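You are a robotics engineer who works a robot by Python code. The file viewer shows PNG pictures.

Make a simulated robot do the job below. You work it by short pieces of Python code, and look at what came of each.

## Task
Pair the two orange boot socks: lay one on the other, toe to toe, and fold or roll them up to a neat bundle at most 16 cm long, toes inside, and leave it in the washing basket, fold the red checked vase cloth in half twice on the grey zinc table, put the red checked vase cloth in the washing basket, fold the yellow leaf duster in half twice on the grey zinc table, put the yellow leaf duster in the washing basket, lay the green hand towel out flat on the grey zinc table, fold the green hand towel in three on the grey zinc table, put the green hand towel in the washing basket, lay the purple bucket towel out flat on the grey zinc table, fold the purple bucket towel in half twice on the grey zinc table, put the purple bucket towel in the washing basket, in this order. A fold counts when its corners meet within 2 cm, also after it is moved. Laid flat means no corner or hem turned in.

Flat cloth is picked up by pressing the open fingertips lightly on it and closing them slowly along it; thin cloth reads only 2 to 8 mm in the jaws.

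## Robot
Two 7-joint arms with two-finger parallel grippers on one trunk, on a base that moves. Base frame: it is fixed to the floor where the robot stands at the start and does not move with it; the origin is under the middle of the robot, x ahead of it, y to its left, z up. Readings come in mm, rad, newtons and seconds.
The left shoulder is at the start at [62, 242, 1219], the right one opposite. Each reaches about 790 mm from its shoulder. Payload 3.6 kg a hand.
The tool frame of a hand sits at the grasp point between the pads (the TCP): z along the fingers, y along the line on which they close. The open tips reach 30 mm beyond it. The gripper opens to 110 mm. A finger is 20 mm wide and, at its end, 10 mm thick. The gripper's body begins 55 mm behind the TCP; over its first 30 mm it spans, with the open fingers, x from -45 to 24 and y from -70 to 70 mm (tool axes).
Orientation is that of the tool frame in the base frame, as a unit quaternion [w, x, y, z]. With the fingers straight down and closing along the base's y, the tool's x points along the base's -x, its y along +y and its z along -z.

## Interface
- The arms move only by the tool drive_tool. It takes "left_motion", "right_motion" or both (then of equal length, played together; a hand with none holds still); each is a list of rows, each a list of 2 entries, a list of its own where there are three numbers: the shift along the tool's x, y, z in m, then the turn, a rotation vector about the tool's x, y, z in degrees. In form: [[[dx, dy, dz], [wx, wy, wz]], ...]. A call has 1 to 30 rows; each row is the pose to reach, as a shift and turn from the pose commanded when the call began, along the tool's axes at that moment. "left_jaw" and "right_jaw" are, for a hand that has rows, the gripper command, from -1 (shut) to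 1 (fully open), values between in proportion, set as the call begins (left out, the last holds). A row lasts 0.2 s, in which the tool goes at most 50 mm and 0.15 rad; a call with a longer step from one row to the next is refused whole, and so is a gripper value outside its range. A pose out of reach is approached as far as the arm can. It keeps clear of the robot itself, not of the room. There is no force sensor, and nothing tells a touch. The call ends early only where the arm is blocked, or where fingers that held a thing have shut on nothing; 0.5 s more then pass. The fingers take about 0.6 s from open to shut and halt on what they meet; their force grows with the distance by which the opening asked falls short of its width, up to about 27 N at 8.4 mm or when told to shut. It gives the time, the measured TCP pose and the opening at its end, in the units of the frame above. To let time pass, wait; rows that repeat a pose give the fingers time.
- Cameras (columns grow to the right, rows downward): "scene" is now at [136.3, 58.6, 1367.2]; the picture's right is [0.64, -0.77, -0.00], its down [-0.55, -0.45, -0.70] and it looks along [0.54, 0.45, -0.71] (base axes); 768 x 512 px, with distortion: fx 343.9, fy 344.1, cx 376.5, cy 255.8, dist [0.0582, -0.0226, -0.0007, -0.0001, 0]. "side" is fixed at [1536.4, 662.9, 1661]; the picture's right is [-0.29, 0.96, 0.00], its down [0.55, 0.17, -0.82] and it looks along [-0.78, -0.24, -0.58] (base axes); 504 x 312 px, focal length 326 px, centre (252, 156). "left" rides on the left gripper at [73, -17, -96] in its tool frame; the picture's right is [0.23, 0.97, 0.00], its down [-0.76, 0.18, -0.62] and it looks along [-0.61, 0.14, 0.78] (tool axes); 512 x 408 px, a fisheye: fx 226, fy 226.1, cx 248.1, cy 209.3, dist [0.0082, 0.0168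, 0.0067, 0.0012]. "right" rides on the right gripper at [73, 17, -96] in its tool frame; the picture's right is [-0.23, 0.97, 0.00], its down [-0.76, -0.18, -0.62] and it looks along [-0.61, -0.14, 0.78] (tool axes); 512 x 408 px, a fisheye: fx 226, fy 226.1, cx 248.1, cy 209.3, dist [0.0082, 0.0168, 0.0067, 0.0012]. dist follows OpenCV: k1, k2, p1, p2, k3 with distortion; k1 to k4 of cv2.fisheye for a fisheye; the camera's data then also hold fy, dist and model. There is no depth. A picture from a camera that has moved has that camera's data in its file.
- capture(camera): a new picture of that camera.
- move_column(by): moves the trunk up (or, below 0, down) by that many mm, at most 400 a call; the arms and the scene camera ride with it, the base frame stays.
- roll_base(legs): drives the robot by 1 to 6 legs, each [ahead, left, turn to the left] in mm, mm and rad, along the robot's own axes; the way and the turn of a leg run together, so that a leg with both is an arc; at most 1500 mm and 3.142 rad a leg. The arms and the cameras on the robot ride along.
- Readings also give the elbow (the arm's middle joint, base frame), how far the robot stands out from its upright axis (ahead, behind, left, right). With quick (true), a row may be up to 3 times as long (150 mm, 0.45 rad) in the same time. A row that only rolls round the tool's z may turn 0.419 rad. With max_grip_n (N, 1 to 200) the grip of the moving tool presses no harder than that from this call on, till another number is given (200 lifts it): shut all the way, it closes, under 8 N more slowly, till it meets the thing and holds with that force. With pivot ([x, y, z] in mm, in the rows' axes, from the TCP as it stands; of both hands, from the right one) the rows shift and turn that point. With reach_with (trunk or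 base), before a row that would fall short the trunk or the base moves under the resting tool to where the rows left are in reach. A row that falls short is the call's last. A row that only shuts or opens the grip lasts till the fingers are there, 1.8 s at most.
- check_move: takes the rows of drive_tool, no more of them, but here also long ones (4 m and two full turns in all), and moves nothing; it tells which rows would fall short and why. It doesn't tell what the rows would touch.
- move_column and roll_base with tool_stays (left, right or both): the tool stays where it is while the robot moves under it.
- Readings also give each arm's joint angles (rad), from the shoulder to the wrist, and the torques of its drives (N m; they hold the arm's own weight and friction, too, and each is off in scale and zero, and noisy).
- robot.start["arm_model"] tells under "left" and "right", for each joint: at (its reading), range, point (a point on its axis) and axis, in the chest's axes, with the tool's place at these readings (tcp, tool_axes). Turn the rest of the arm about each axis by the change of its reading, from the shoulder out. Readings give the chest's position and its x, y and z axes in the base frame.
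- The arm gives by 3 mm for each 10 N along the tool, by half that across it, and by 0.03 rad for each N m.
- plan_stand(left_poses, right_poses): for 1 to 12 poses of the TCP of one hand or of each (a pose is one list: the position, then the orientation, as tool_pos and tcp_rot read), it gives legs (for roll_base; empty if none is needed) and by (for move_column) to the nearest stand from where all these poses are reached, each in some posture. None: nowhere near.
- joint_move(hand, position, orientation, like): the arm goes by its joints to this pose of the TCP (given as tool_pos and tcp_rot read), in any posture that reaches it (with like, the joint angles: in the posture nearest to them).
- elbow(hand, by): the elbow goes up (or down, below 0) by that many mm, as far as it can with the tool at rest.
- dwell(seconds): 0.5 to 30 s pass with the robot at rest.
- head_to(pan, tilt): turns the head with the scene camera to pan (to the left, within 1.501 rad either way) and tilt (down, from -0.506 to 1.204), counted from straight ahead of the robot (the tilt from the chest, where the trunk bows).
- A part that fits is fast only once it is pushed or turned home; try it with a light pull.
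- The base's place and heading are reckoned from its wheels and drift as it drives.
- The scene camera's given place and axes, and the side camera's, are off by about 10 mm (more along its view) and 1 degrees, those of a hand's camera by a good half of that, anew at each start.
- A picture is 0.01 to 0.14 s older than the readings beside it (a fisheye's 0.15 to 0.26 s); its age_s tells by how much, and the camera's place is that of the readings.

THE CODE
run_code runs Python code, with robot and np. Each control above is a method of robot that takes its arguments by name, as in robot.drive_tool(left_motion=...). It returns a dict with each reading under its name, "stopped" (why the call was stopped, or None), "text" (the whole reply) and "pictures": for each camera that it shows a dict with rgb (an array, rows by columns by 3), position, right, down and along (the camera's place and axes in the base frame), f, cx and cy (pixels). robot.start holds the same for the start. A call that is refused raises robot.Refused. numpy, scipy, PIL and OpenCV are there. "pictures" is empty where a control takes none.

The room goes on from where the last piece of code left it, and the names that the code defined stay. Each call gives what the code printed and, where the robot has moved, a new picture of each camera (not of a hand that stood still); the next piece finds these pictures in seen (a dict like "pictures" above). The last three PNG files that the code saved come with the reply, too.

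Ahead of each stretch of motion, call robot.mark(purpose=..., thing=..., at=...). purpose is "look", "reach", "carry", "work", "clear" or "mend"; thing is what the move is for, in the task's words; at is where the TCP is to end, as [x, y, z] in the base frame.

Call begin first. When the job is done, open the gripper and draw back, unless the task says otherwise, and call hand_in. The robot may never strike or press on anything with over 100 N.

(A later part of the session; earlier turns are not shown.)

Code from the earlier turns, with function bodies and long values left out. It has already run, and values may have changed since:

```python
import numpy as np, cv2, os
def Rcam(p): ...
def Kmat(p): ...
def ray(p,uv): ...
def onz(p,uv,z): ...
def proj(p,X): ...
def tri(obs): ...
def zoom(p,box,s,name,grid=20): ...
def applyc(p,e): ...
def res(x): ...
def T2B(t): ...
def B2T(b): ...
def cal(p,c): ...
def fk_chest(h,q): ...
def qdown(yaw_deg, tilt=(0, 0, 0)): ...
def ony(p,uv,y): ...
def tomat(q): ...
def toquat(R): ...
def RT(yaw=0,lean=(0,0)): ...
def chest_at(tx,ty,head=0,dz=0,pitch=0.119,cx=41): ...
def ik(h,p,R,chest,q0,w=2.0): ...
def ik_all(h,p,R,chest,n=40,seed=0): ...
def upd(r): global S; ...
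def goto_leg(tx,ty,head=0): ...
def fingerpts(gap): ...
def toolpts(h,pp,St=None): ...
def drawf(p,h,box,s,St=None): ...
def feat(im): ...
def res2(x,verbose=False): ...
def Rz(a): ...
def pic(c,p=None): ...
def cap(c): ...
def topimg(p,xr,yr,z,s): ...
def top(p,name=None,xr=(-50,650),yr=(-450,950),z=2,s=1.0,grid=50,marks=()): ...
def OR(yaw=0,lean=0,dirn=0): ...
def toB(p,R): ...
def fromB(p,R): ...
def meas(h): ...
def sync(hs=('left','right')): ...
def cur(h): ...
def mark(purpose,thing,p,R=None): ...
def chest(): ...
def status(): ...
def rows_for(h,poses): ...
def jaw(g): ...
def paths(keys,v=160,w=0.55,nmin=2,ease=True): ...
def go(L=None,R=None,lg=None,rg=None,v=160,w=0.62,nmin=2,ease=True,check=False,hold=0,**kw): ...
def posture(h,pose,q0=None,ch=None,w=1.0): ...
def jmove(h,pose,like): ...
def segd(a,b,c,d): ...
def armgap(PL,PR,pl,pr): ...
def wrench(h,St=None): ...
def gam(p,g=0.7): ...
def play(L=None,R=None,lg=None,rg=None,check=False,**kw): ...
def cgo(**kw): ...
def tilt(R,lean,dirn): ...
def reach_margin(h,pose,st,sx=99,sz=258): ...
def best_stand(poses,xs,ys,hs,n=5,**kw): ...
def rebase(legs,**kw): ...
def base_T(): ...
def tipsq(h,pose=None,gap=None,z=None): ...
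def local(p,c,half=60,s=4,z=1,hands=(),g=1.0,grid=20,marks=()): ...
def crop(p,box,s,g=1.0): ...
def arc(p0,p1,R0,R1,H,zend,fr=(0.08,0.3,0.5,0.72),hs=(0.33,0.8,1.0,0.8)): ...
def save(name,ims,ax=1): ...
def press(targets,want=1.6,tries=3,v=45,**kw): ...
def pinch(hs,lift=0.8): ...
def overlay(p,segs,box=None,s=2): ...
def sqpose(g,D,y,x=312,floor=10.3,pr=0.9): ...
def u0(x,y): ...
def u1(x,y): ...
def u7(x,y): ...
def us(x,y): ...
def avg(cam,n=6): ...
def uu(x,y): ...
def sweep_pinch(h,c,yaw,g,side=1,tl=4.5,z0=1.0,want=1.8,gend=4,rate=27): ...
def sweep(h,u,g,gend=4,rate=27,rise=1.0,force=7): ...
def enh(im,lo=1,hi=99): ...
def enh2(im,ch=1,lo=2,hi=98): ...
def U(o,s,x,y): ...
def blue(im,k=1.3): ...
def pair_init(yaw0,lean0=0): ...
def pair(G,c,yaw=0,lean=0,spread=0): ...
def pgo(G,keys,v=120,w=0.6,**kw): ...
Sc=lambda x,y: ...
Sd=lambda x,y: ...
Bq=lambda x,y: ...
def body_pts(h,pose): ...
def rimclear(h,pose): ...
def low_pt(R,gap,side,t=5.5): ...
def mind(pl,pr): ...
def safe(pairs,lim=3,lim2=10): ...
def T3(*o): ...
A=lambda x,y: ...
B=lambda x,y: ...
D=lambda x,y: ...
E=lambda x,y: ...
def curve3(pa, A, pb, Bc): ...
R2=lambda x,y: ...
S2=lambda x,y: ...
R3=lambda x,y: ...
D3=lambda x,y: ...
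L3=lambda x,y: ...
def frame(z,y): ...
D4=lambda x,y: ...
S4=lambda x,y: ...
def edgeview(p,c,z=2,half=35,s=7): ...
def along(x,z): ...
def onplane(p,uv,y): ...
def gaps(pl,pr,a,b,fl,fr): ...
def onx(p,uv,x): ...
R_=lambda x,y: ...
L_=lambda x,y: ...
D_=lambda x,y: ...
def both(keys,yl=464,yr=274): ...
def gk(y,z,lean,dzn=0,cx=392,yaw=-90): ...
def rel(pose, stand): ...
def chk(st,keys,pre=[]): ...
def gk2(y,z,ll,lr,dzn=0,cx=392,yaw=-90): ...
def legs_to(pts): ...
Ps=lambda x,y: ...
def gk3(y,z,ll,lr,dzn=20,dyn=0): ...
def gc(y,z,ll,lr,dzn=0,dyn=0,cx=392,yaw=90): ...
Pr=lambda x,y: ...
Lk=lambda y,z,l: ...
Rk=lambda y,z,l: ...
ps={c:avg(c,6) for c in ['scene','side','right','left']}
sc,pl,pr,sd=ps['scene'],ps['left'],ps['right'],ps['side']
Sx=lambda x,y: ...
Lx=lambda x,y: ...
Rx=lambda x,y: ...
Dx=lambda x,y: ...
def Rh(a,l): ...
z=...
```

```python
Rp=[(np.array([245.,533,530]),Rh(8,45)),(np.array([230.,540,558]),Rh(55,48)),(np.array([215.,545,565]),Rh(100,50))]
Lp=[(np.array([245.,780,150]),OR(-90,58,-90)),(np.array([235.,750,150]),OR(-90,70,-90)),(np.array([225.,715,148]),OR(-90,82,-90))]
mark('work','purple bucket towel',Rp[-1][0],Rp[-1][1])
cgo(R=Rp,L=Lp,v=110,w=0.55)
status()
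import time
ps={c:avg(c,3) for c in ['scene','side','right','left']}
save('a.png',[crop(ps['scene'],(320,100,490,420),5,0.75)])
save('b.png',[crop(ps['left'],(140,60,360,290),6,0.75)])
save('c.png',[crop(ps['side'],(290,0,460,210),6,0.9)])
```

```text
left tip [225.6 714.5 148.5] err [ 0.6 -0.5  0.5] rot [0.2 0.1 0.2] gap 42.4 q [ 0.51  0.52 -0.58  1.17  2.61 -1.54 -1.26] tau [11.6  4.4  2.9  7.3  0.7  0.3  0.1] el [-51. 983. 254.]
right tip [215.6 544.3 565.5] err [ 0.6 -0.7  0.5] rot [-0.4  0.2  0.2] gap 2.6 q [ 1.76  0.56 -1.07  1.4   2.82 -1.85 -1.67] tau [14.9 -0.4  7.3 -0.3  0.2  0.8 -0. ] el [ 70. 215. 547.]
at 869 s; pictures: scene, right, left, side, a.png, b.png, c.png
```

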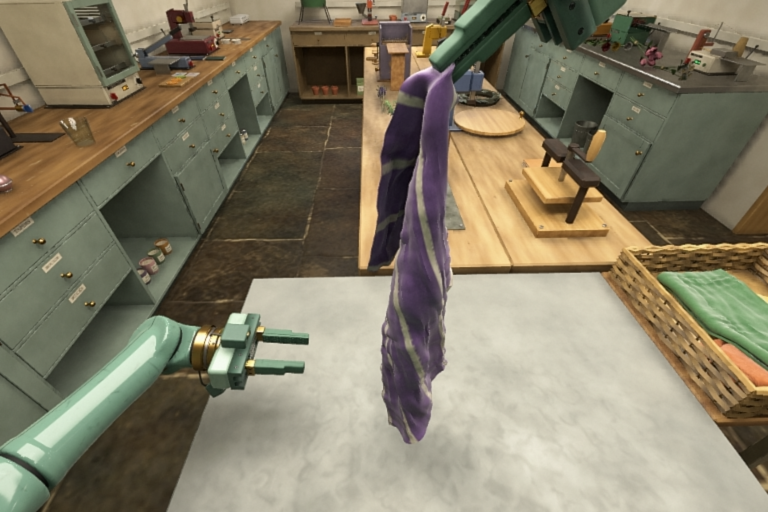

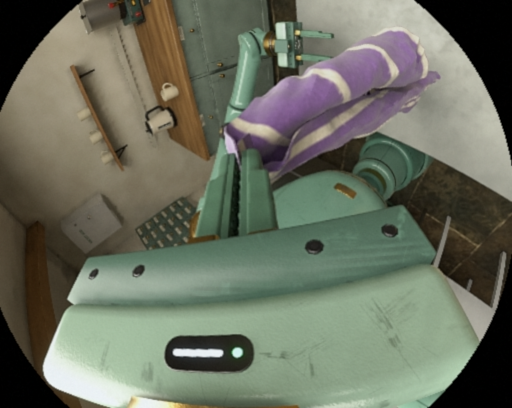

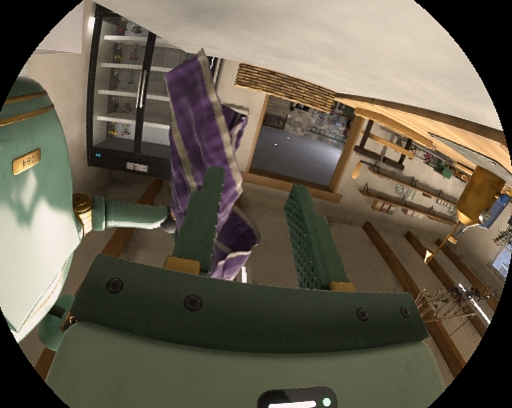

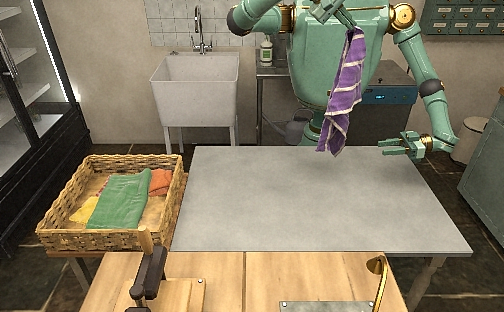

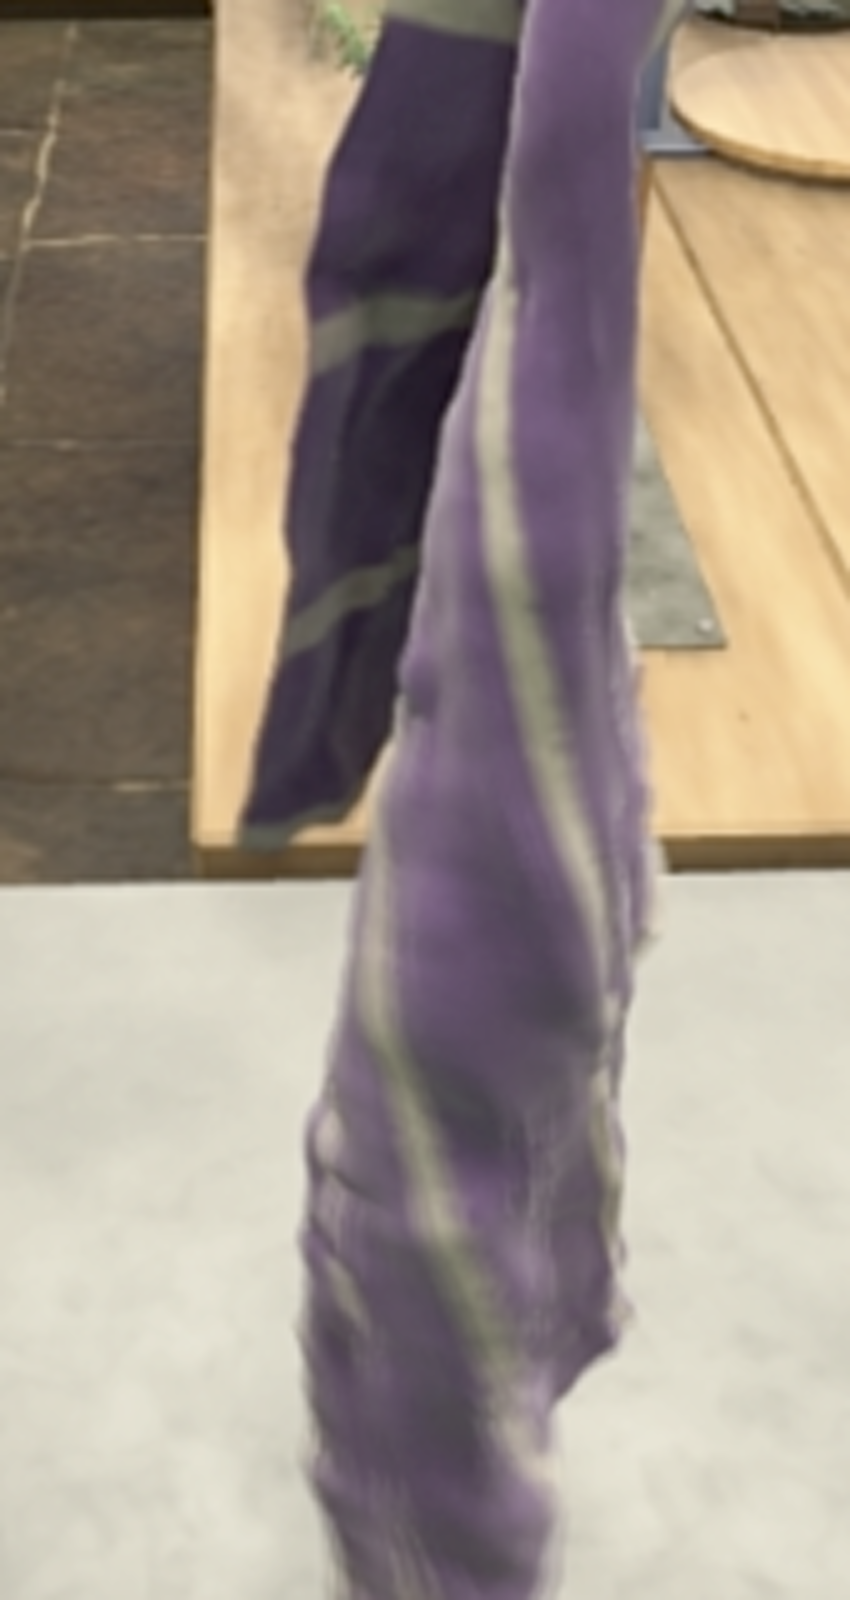

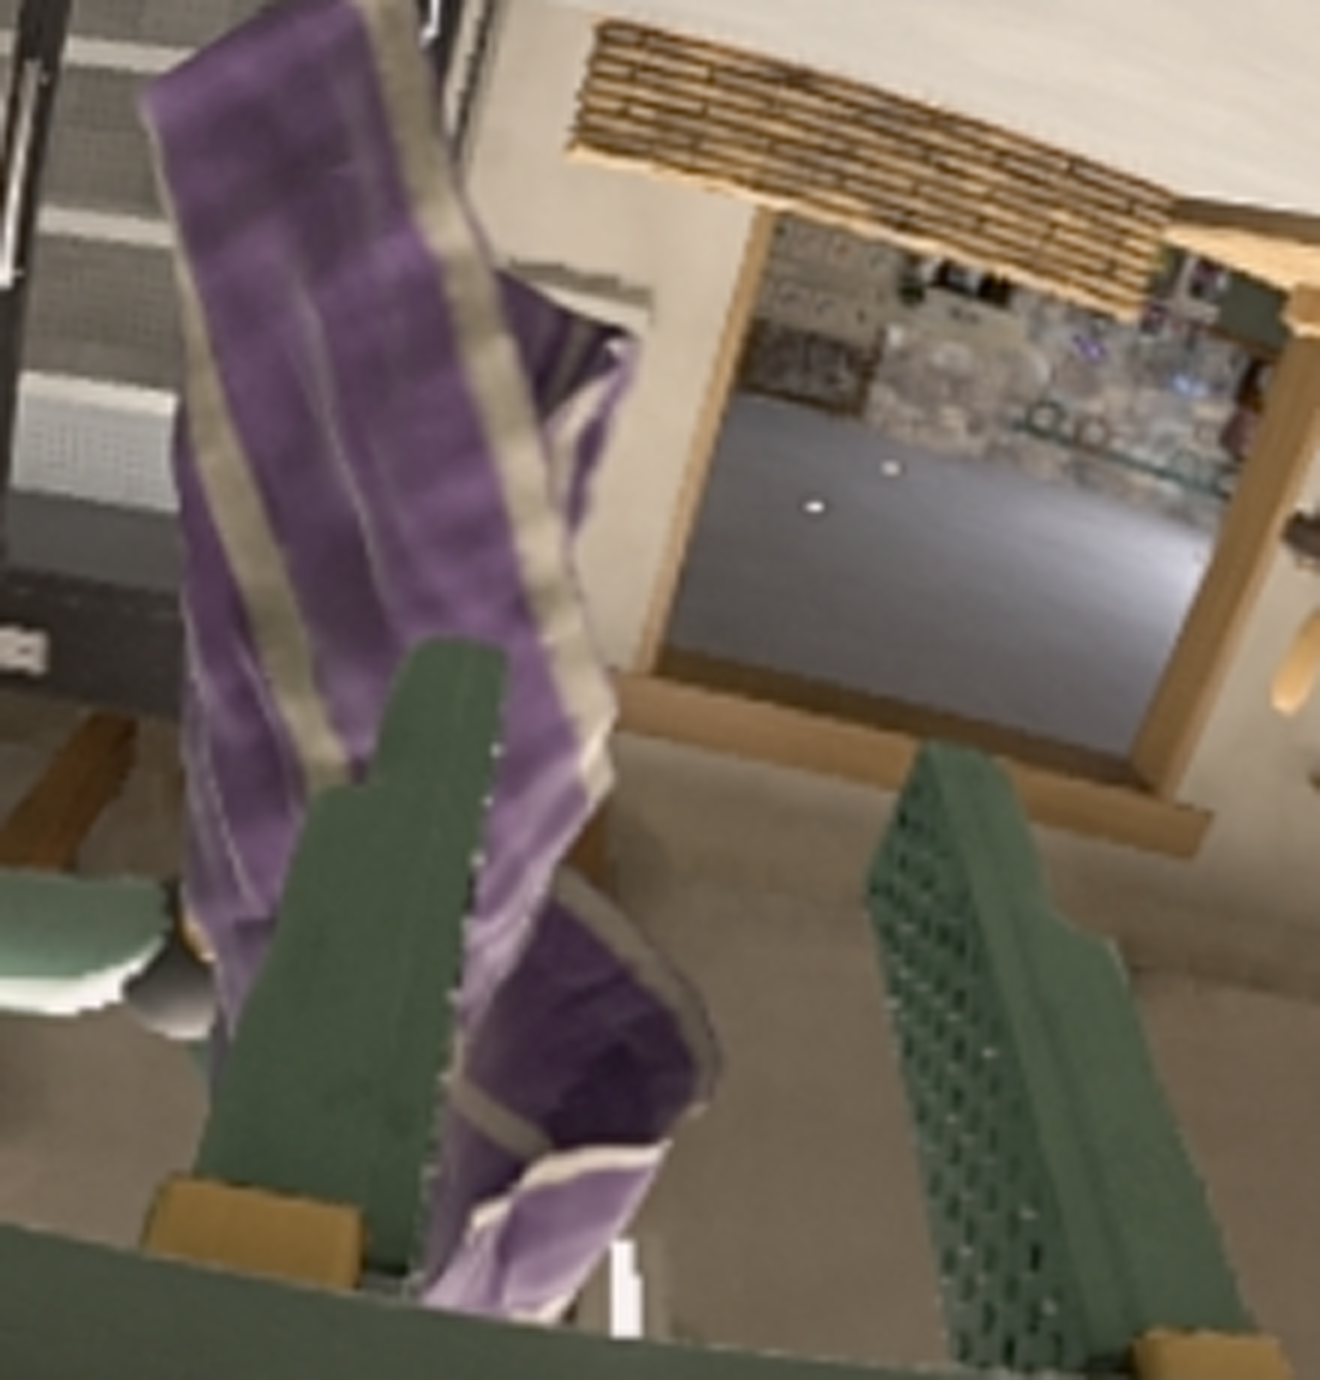

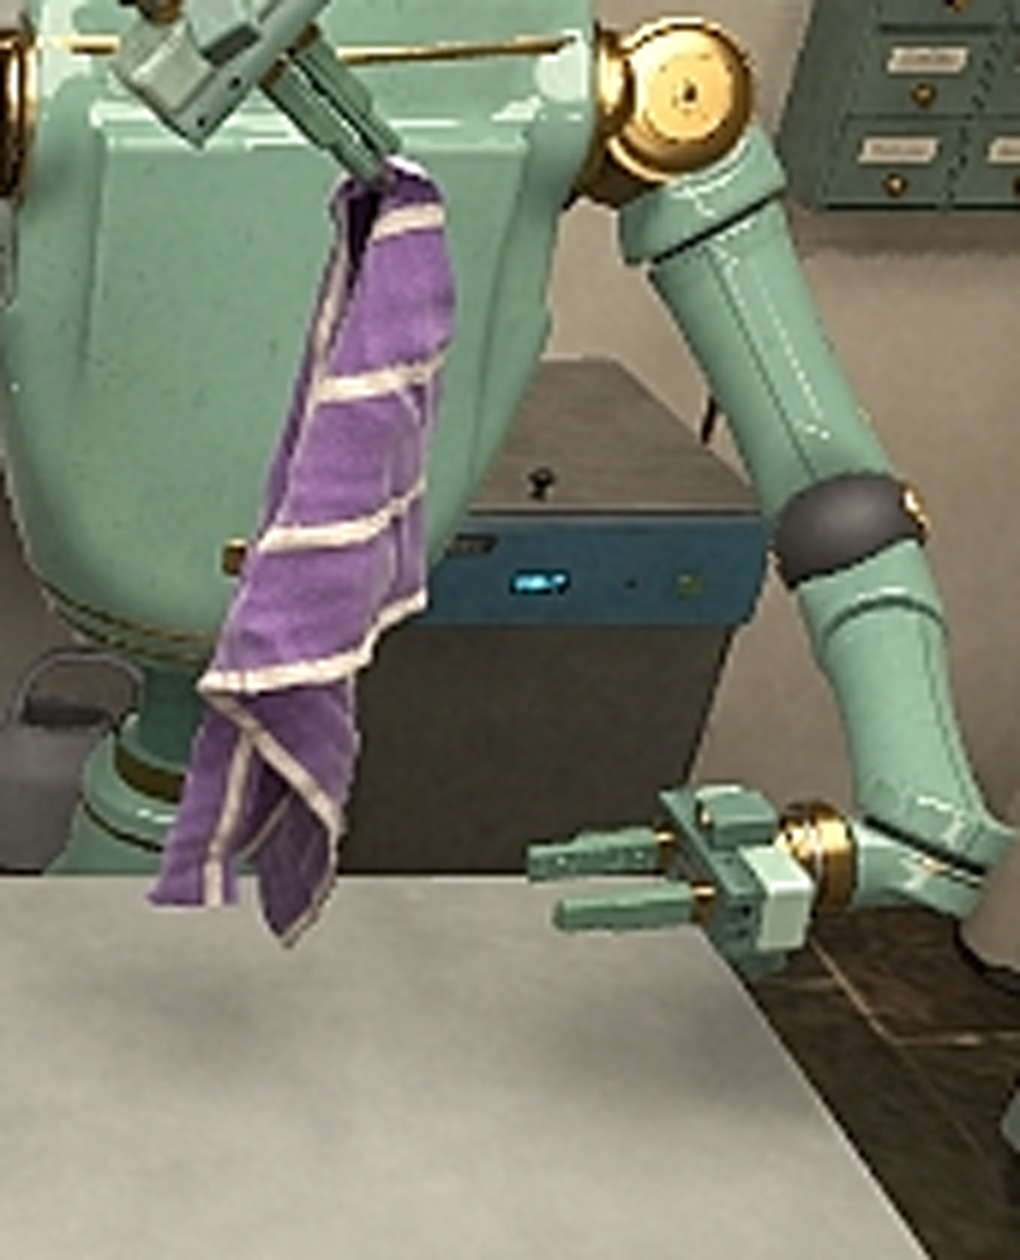

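```python
upd(robot.dwell(seconds=1.5))
ps={c:avg(c,4) for c in ['scene','side','right','left']}
sc,pl,pr,sd=ps['scene'],ps['left'],ps['right'],ps['side']
save('a.png',[crop(sc,(360,250,470,460),6,0.75),crop(sd,(305,100,370,170),14,0.8)[:, :][np.r_[0:980,[979]*280]]])
save('b.png',[crop(pl,(155,35,275,215),8,0.7)])
save('c.png',[crop(pr,(340,20,460,150),10,0.75)])
```

```text
at 871 s; pictures: scene, side, a.png, b.png, c.png
```

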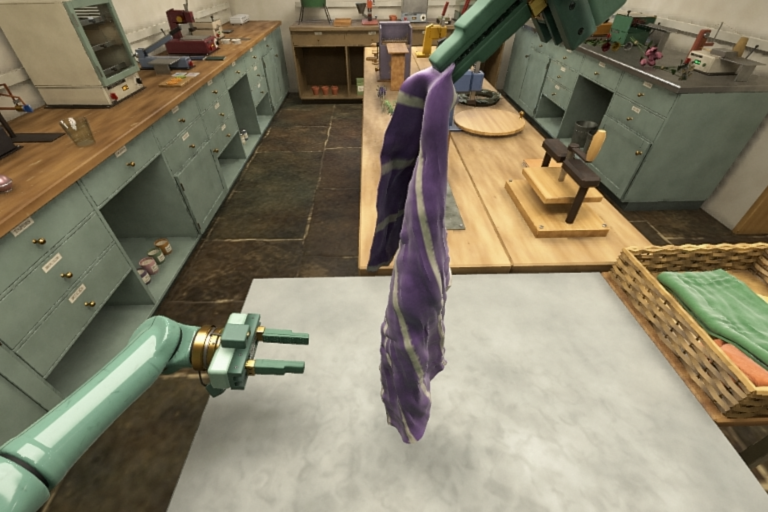

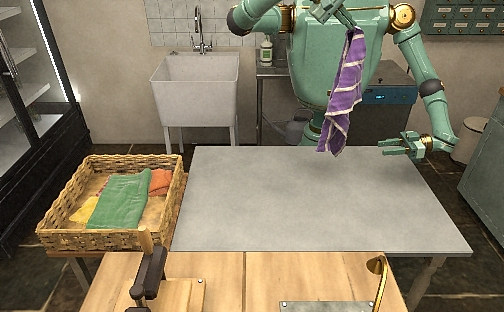

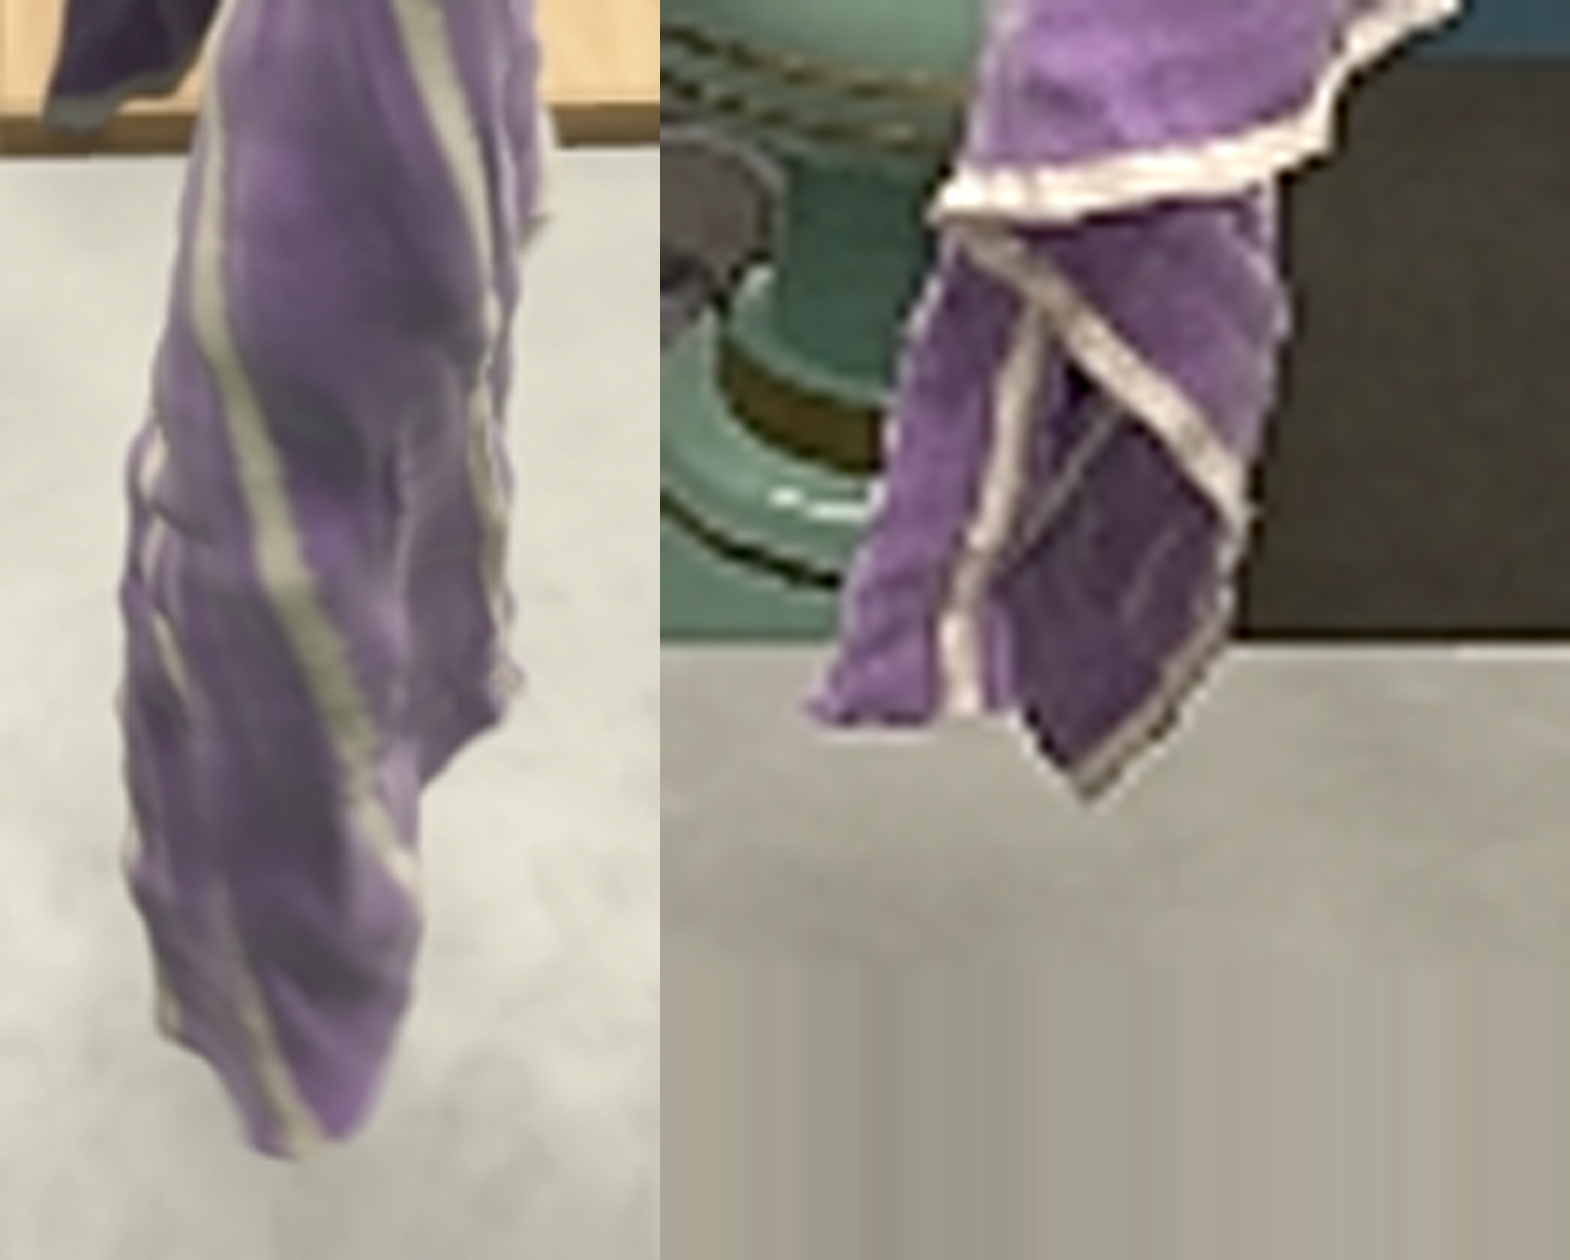

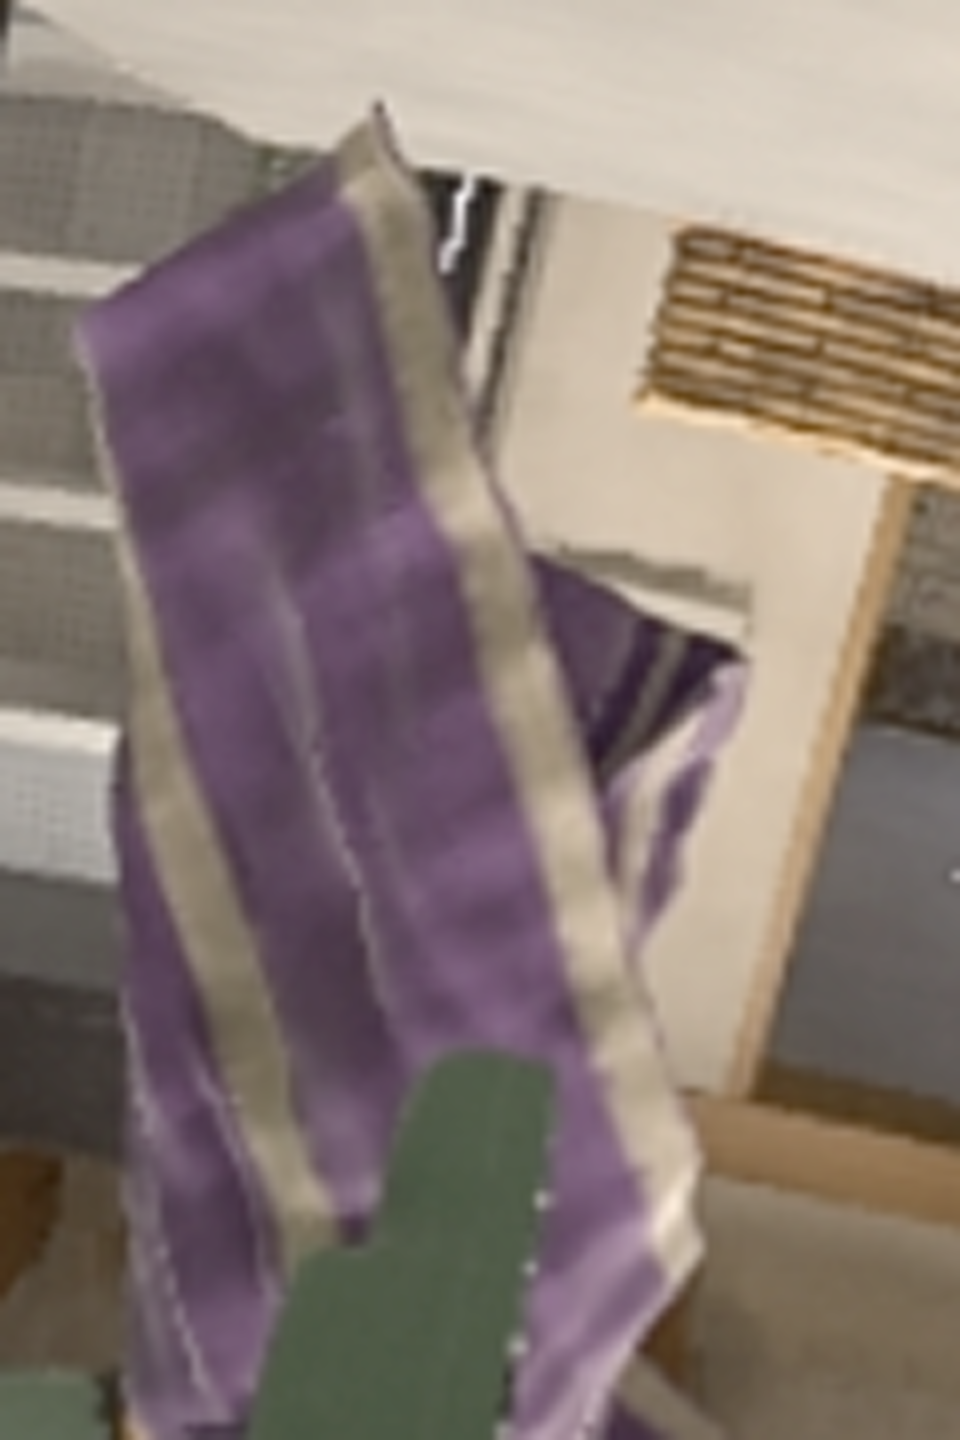

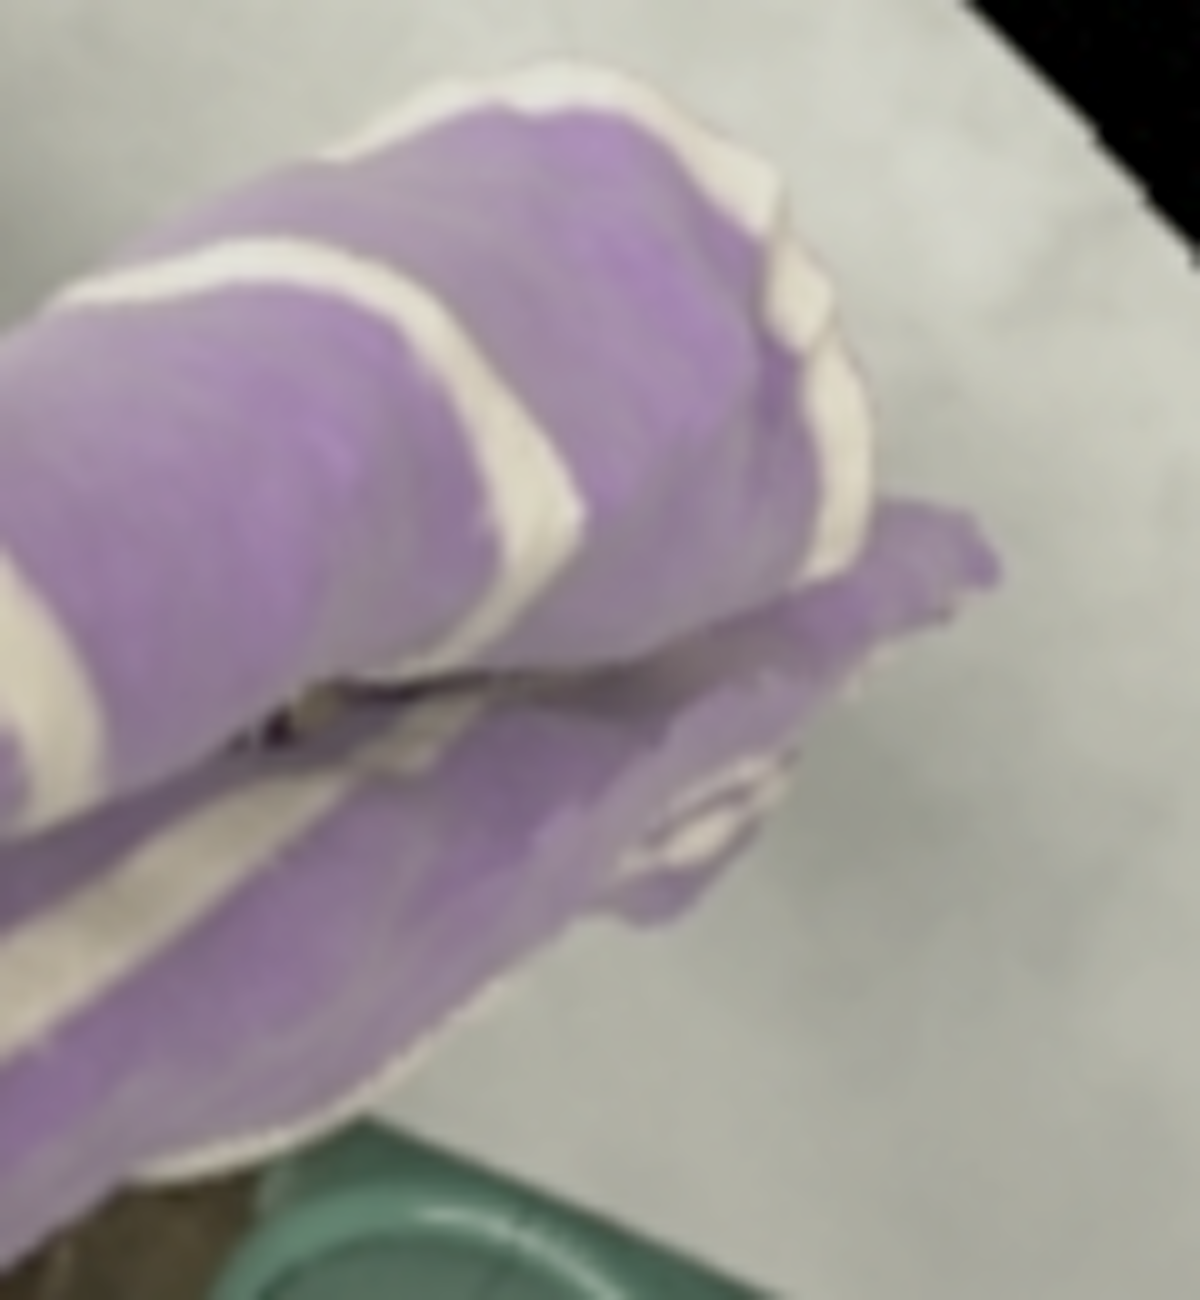

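```python
Sx=lambda x,y:(sc,U((360,250),6,x,y)); Lx=lambda x,y:(pl,U((155,35),8,x,y)); Dx=lambda x,y:(sd,U((305,100),14,x-660,y)); Rx=lambda x,y:(pr,U((340,20),10,x,y))
print('C4',T3(Lx(742,690),Dx(1015,715)))
print('s1 end',T3(Lx(722,675),Dx(962,715)))
print('fold',T3(Lx(740,657),Dx(808,715)),T3(Sx(522,688),Dx(808,715)),T3(Sx(522,688),Lx(740,657)),T3(Sx(522,688),Rx(998,570)))
print('s2 end',T3(Lx(672,632),Sx(503,690)))
print('C3',T3(Lx(380,100),Dx(1088,803)),T3(Lx(380,100),Sx(165,1030)))
print('s4 end',T3(Lx(80,330),Sx(310,1155)))
print('bend',T3(Lx(700,1220),Dx(1245,515)),T3(Lx(700,1220),Sx(135,450)))
print('edge up',T3(Lx(640,950),Dx(1050,420)))
print(pl['position'],sd['position'])
save('a.png',[crop(pl,(220,95,260,165),22,0.7)])
```

```text
C4 (array([225.8, 536.4, 129.3]), array([4., 4.]))
s1 end (array([223.1, 523.3, 128.5]), array([4.9, 4.9]))
fold (array([227.3, 482.1, 130.2]), array([3.9, 3.9])) (array([218.8, 482.4, 120.1]), array([1.9, 1.9])) (array([219.6, 482.8, 130.1]), array([6.4, 6.4])) (array([220.1, 485.5, 120.6]), array([5.3, 5.3]))
s2 end (array([211. , 488.3, 131. ]), array([0., 0.]))
C3 (array([155.9, 580.9,  51.2]), array([3.9, 3.9])) (array([154.6, 581.9,  55. ]), array([0.9, 0.9]))
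s4 end (array([107.8, 548.6,  92.8]), array([0.7, 0.7]))
bend (array([236.4, 584.4, 200.7]), array([7.4, 7.4])) (array([233.6, 588.5, 206.7]), array([0.6, 0.6]))
edge up (array([212. , 535.8, 192.3]), array([11.7, 11.7]))
[204.74337047 841.63671136  91.97351091] [1208.85423145  254.58479482  797.51347257]
at 871 s; pictures: a.png
```

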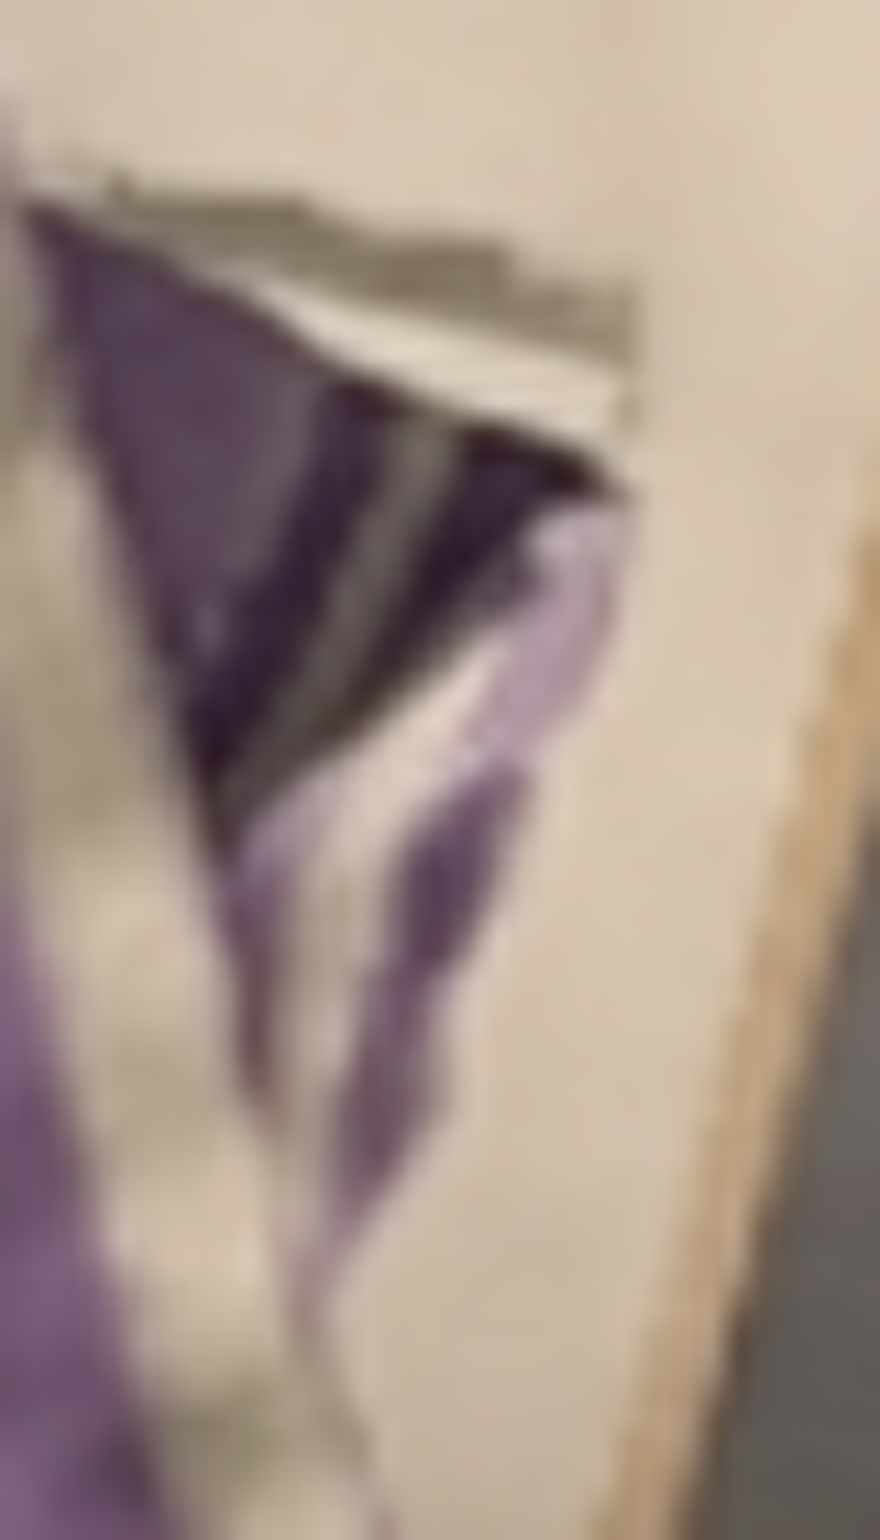

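```python
L2=lambda x,y:(pl,U((220,95),22,x,y))
print('C4',T3(L2(240,860),Dx(1015,715)),T3(L2(240,860),Dx(1010,600)))
print('s1 end',T3(L2(400,730),Dx(962,715)),T3(L2(350,800),Dx(958,625)))
print('edge',T3(L2(260,1100),Dx(1030,480)), T3(L2(310,1200),Dx(1000,450)))
for y in (500,520,540,560):
    print(y,[ony(pl,[L2(*q)[1]],y).round(0).tolist() for q in [(240,860),(400,730),(500,640),(260,1100),(200,780),(20,200)]])
print([ (z,ony(sd,[Dx(1015,715)[1]],y).round()) for y in (520,530,540)])
# edge of the lower flap, from C3 up to its bend
for t in (0,.25,.5,.75,1): print((np.array([155,581,53])*(1-t)+t*np.array([234,588,205])).round())
```

```text
C4 (array([214.9, 540.2, 138.5]), array([18., 18.])) (array([207.2, 535.8, 152.1]), array([3.3, 3.3]))
s1 end (array([220.4, 524.1, 136. ]), array([12.7, 12.7])) (array([213.6, 521.5, 149.2]), array([3.9, 3.9]))
edge (array([206.8, 535.4, 176.5]), array([7.1, 7.1])) (array([211. , 525.1, 186.4]), array([8.5, 8.5]))
500 [[[206.0, 500.0, 162.0]], [[214.0, 500.0, 151.0]], [[220.0, 500.0, 143.0]], [[211.0, 500.0, 179.0]], [[202.0, 500.0, 157.0]], [[181.0, 500.0, 121.0]]]
520 [[[206.0, 520.0, 158.0]], [[214.0, 520.0, 148.0]], [[219.0, 520.0, 140.0]], [[210.0, 520.0, 174.0]], [[202.0, 520.0, 154.0]], [[183.0, 520.0, 119.0]]]
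540 [[[206.0, 540.0, 154.0]], [[213.0, 540.0, 144.0]], [[218.0, 540.0, 137.0]], [[210.0, 540.0, 169.0]], [[202.0, 540.0, 150.0]], [[184.0, 540.0, 117.0]]]
560 [[[205.0, 560.0, 150.0]], [[213.0, 560.0, 141.0]], [[217.0, 560.0, 134.0]], [[210.0, 560.0, 164.0]], [[202.0, 560.0, 146.0]], [[186.0, 560.0, 116.0]]]
[(140, array([[284., 520., 164.]])), (140, array([[249., 530., 140.]])), (140, array([[214., 540., 117.]]))]
[155 581  53]
[175. 583.  91.]
[194. 584. 129.]
[214. 586. 167.]
[234 588 205]
at 871 s; pictures: none, as the robot has not moved
```

```python
RG=OR(-105,80,-105)
Lp=[(np.array([255.,630,153]),OR(-102,81,-102)),(np.array([243.,562,147]),RG)]
print(go(L=Lp+[(np.array([212.,550,146]),RG),(np.array([205.,513,141]),RG)],check=True)[:300])
mark('reach','purple bucket towel',(208,515,141),RG)
cgo(L=Lp,lg=36,v=110)
status()
ps={c:avg(c,4) for c in ['scene','side','left']}
sc,pl,sd=ps['scene'],ps['left'],ps['side']
save('a.png',[crop(pl,(120,40,360,260),6,0.7)])
save('b.png',[crop(sd,(305,105,385,170),16,0.8)])
```

```text
every row is in reach
left tip [244.4 561.4 148.2] err [ 1.4 -0.6  1.2] rot [-0.3 -0.1  0.4] gap 36.4 q [ 0.81  0.06 -0.61  0.64  2.44 -1.77 -1.26] tau [14.  -0.6  1.8  8.3  0.7  0.4  0.1] el [ 35. 843. 284.]
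right tip [215.5 544.3 565.7] err [ 0.5 -0.7  0.7] rot [-0.2  0.3  0.3] gap 2.6 q [ 1.76  0.56 -1.07  1.4   2.82 -1.85 -1.67] tau [15.2 -0.2  7.2 -0.6  0.3  0.7 -0.1] el [ 70. 215. 547.]
at 873 s; pictures: scene, left, side, a.png, b.png
```

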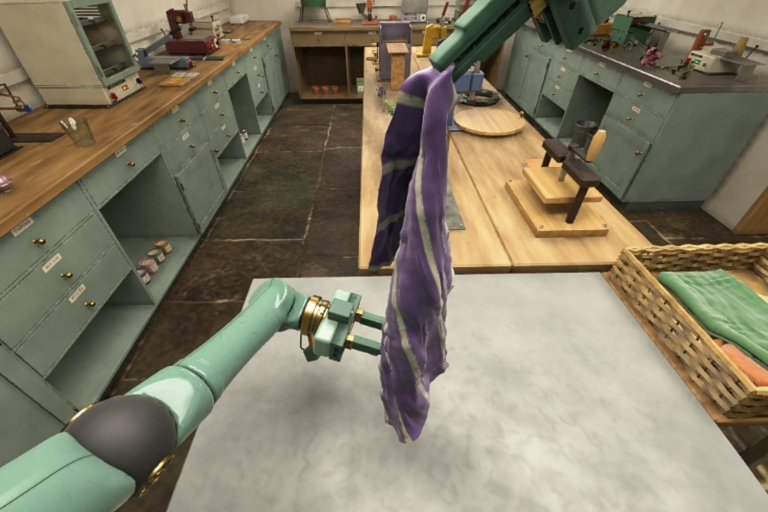

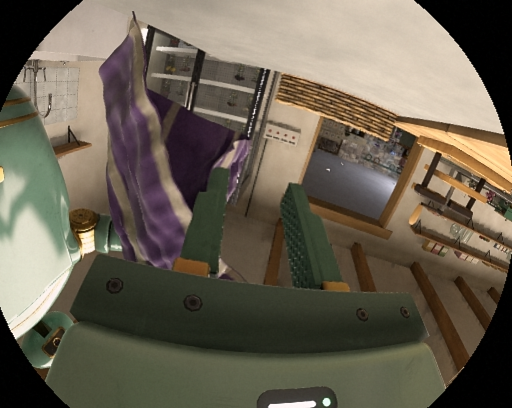

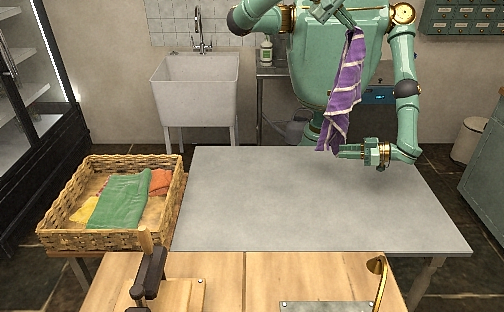

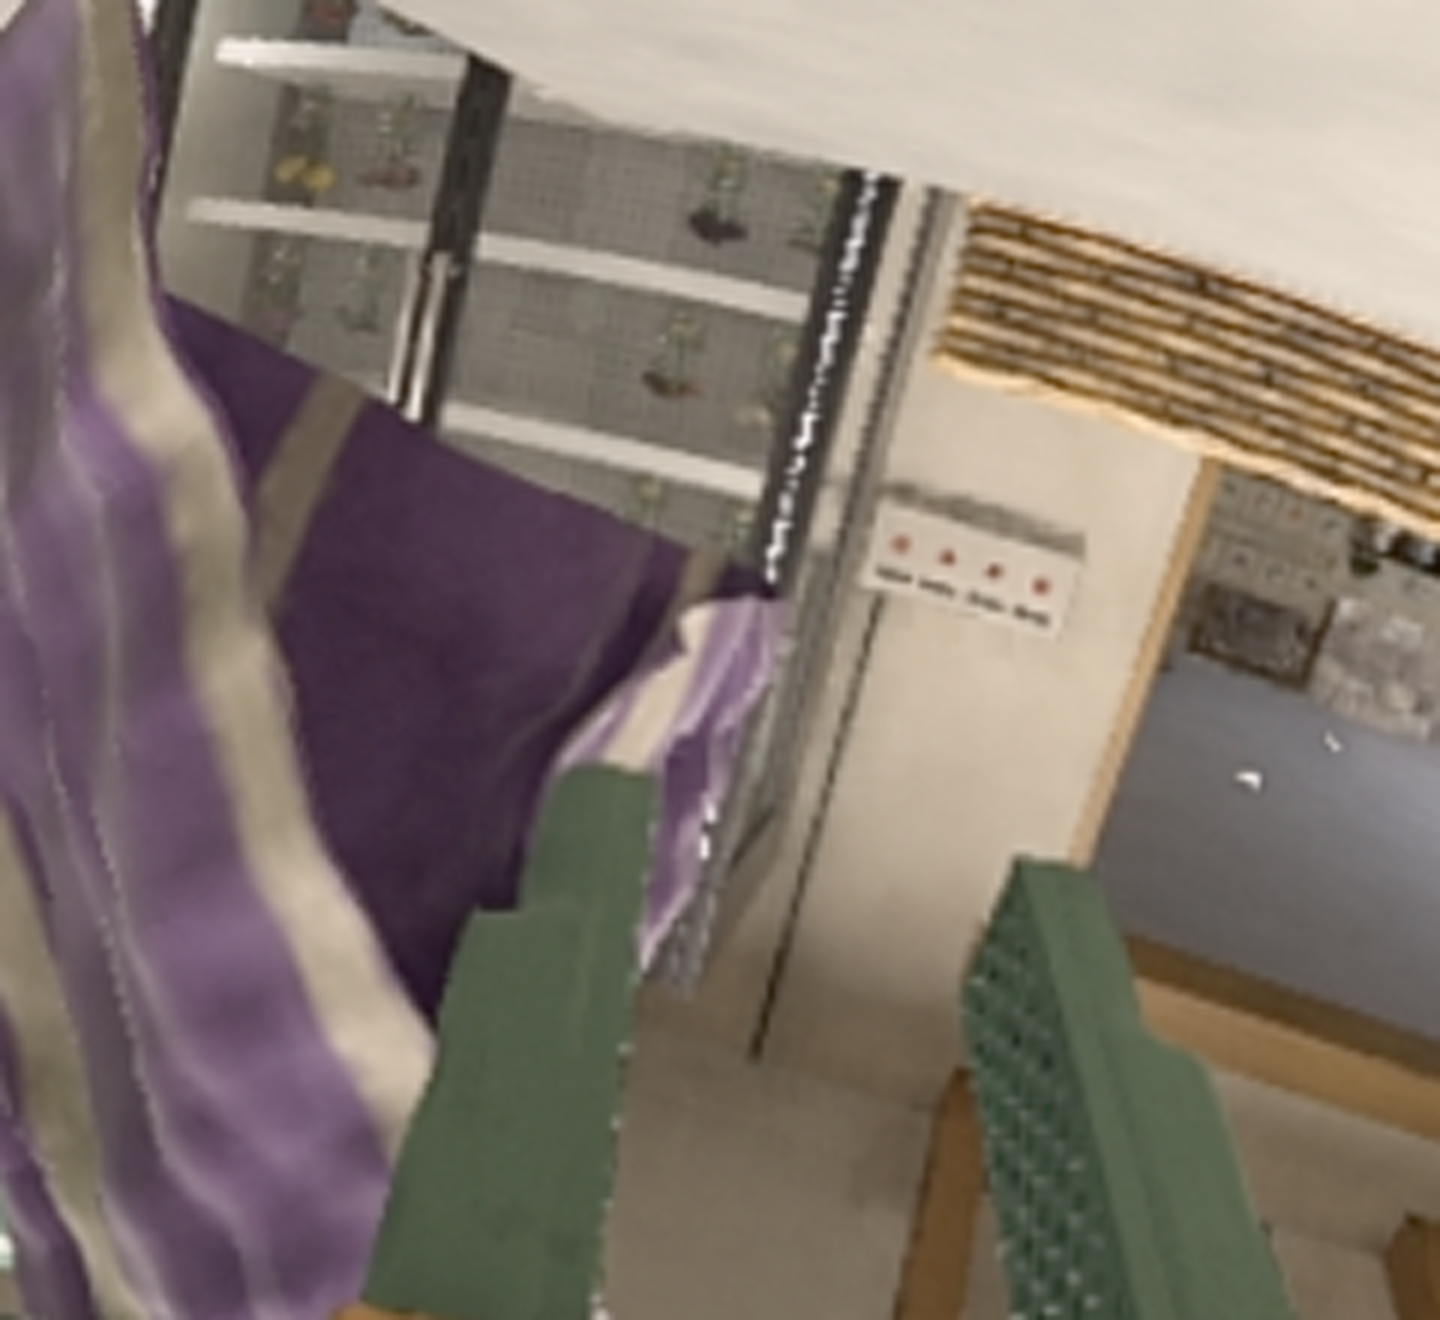

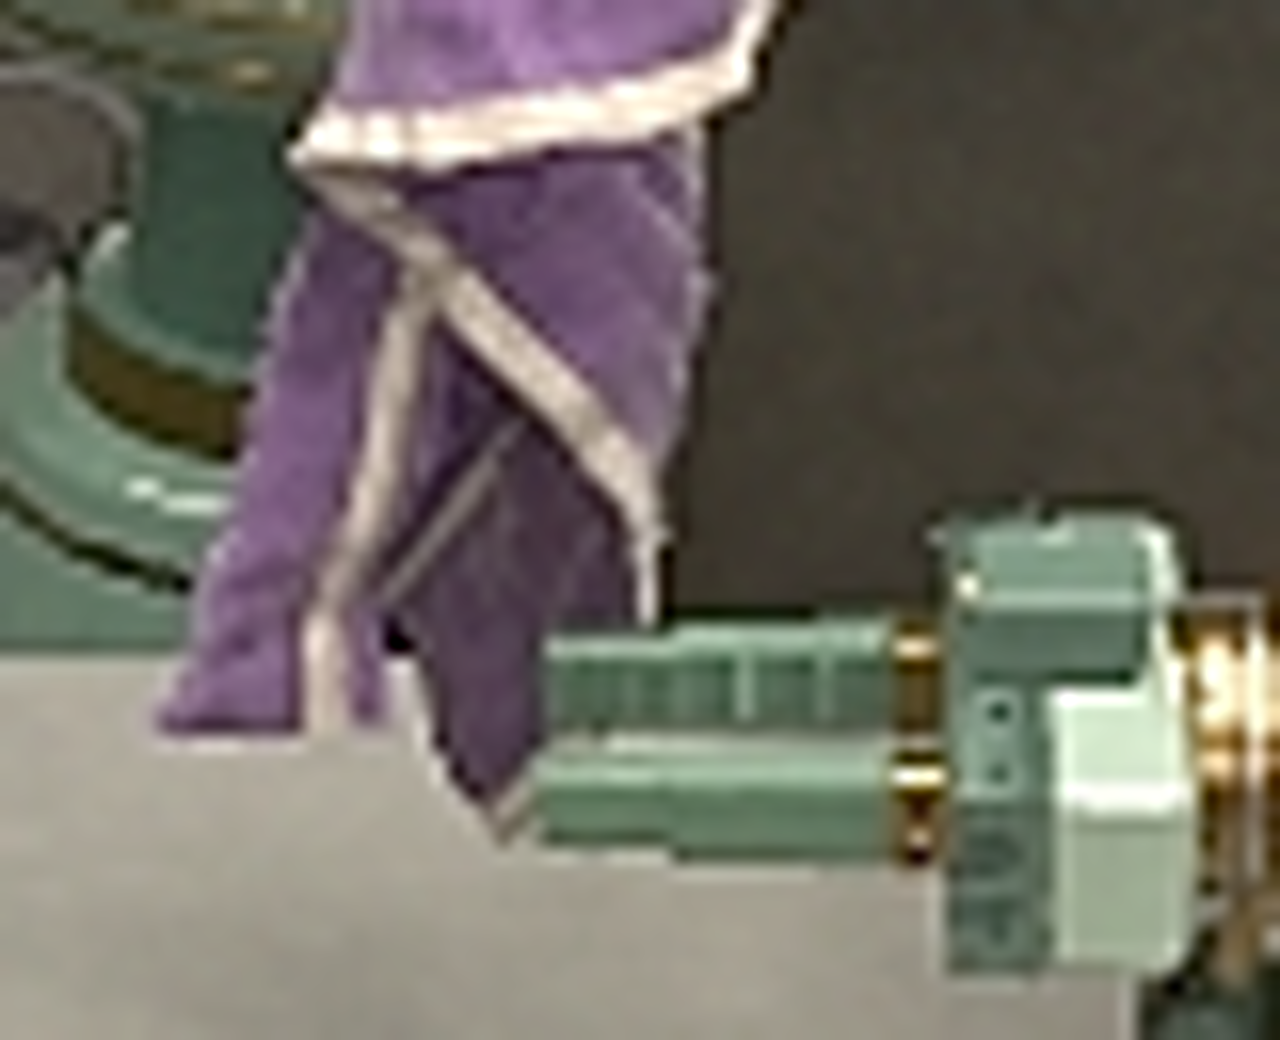

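```python
Lx=lambda x,y:(pl,U((120,40),6,x,y)); Dx=lambda x,y:(sd,U((305,105),16,x,y))
q=tipsq('left'); print([np.round(a) for a in q]); print([np.round((proj(sd,a)-[305,105]+.5)*16) for a in q])
print('C4',T3(Lx(682,630),Dx(385,728)),'s1',T3(Lx(700,610),Dx(325,728)),'fold',T3(Lx(778,597),Dx(160,725)))
print('kink edge',T3(Lx(552,770),Dx(385,625)))
for y in (520,530,540): print(y,[ony(pl,[Lx(*a)[1]],y).round(0).tolist() for a in [(682,630),(700,610),(552,770),(630,760),(520,890)]])
print('inner sheet',[ony(pl,[Lx(*a)[1]],y).round(0).tolist() for a,y in [((340,390),510),((640,540),490),((705,560),485)]])
```

```text
[array([[263., 558., 138.],
       [272., 556., 138.],
       [271., 553., 158.],
       [262., 555., 158.]]), array([[227., 568., 138.],
       [218., 570., 138.],
       [217., 567., 158.],
       [226., 564., 158.]])]
[array([[545., 780.],
       [543., 805.],
       [541., 728.],
       [543., 703.]]), array([[552., 691.],
       [554., 668.],
       [552., 593.],
       [550., 616.]])]
C4 (array([221.9, 533.3, 128.3]), array([3.4, 3.4])) s1 (array([220.7, 519.9, 127.9]), array([3.7, 3.7])) fold (array([223.7, 481.2, 130.8]), array([3.7, 3.7]))
kink edge (array([209.7, 533.7, 149.1]), array([4.3, 4.3]))
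520 [[[217.0, 520.0, 134.0]], [[219.0, 520.0, 131.0]], [[203.0, 520.0, 158.0]], [[214.0, 520.0, 154.0]], [[201.0, 520.0, 178.0]]]
530 [[[219.0, 530.0, 132.0]], [[221.0, 530.0, 129.0]], [[206.0, 530.0, 155.0]], [[216.0, 530.0, 150.0]], [[205.0, 530.0, 173.0]]]
540 [[[222.0, 540.0, 130.0]], [[223.0, 540.0, 127.0]], [[209.0, 540.0, 151.0]], [[219.0, 540.0, 147.0]], [[208.0, 540.0, 168.0]]]
inner sheet [[[156.0, 510.0, 114.0]], [[200.0, 490.0, 129.0]], [[210.0, 485.0, 131.0]]]
at 873 s; pictures: none, as the robot has not moved
```

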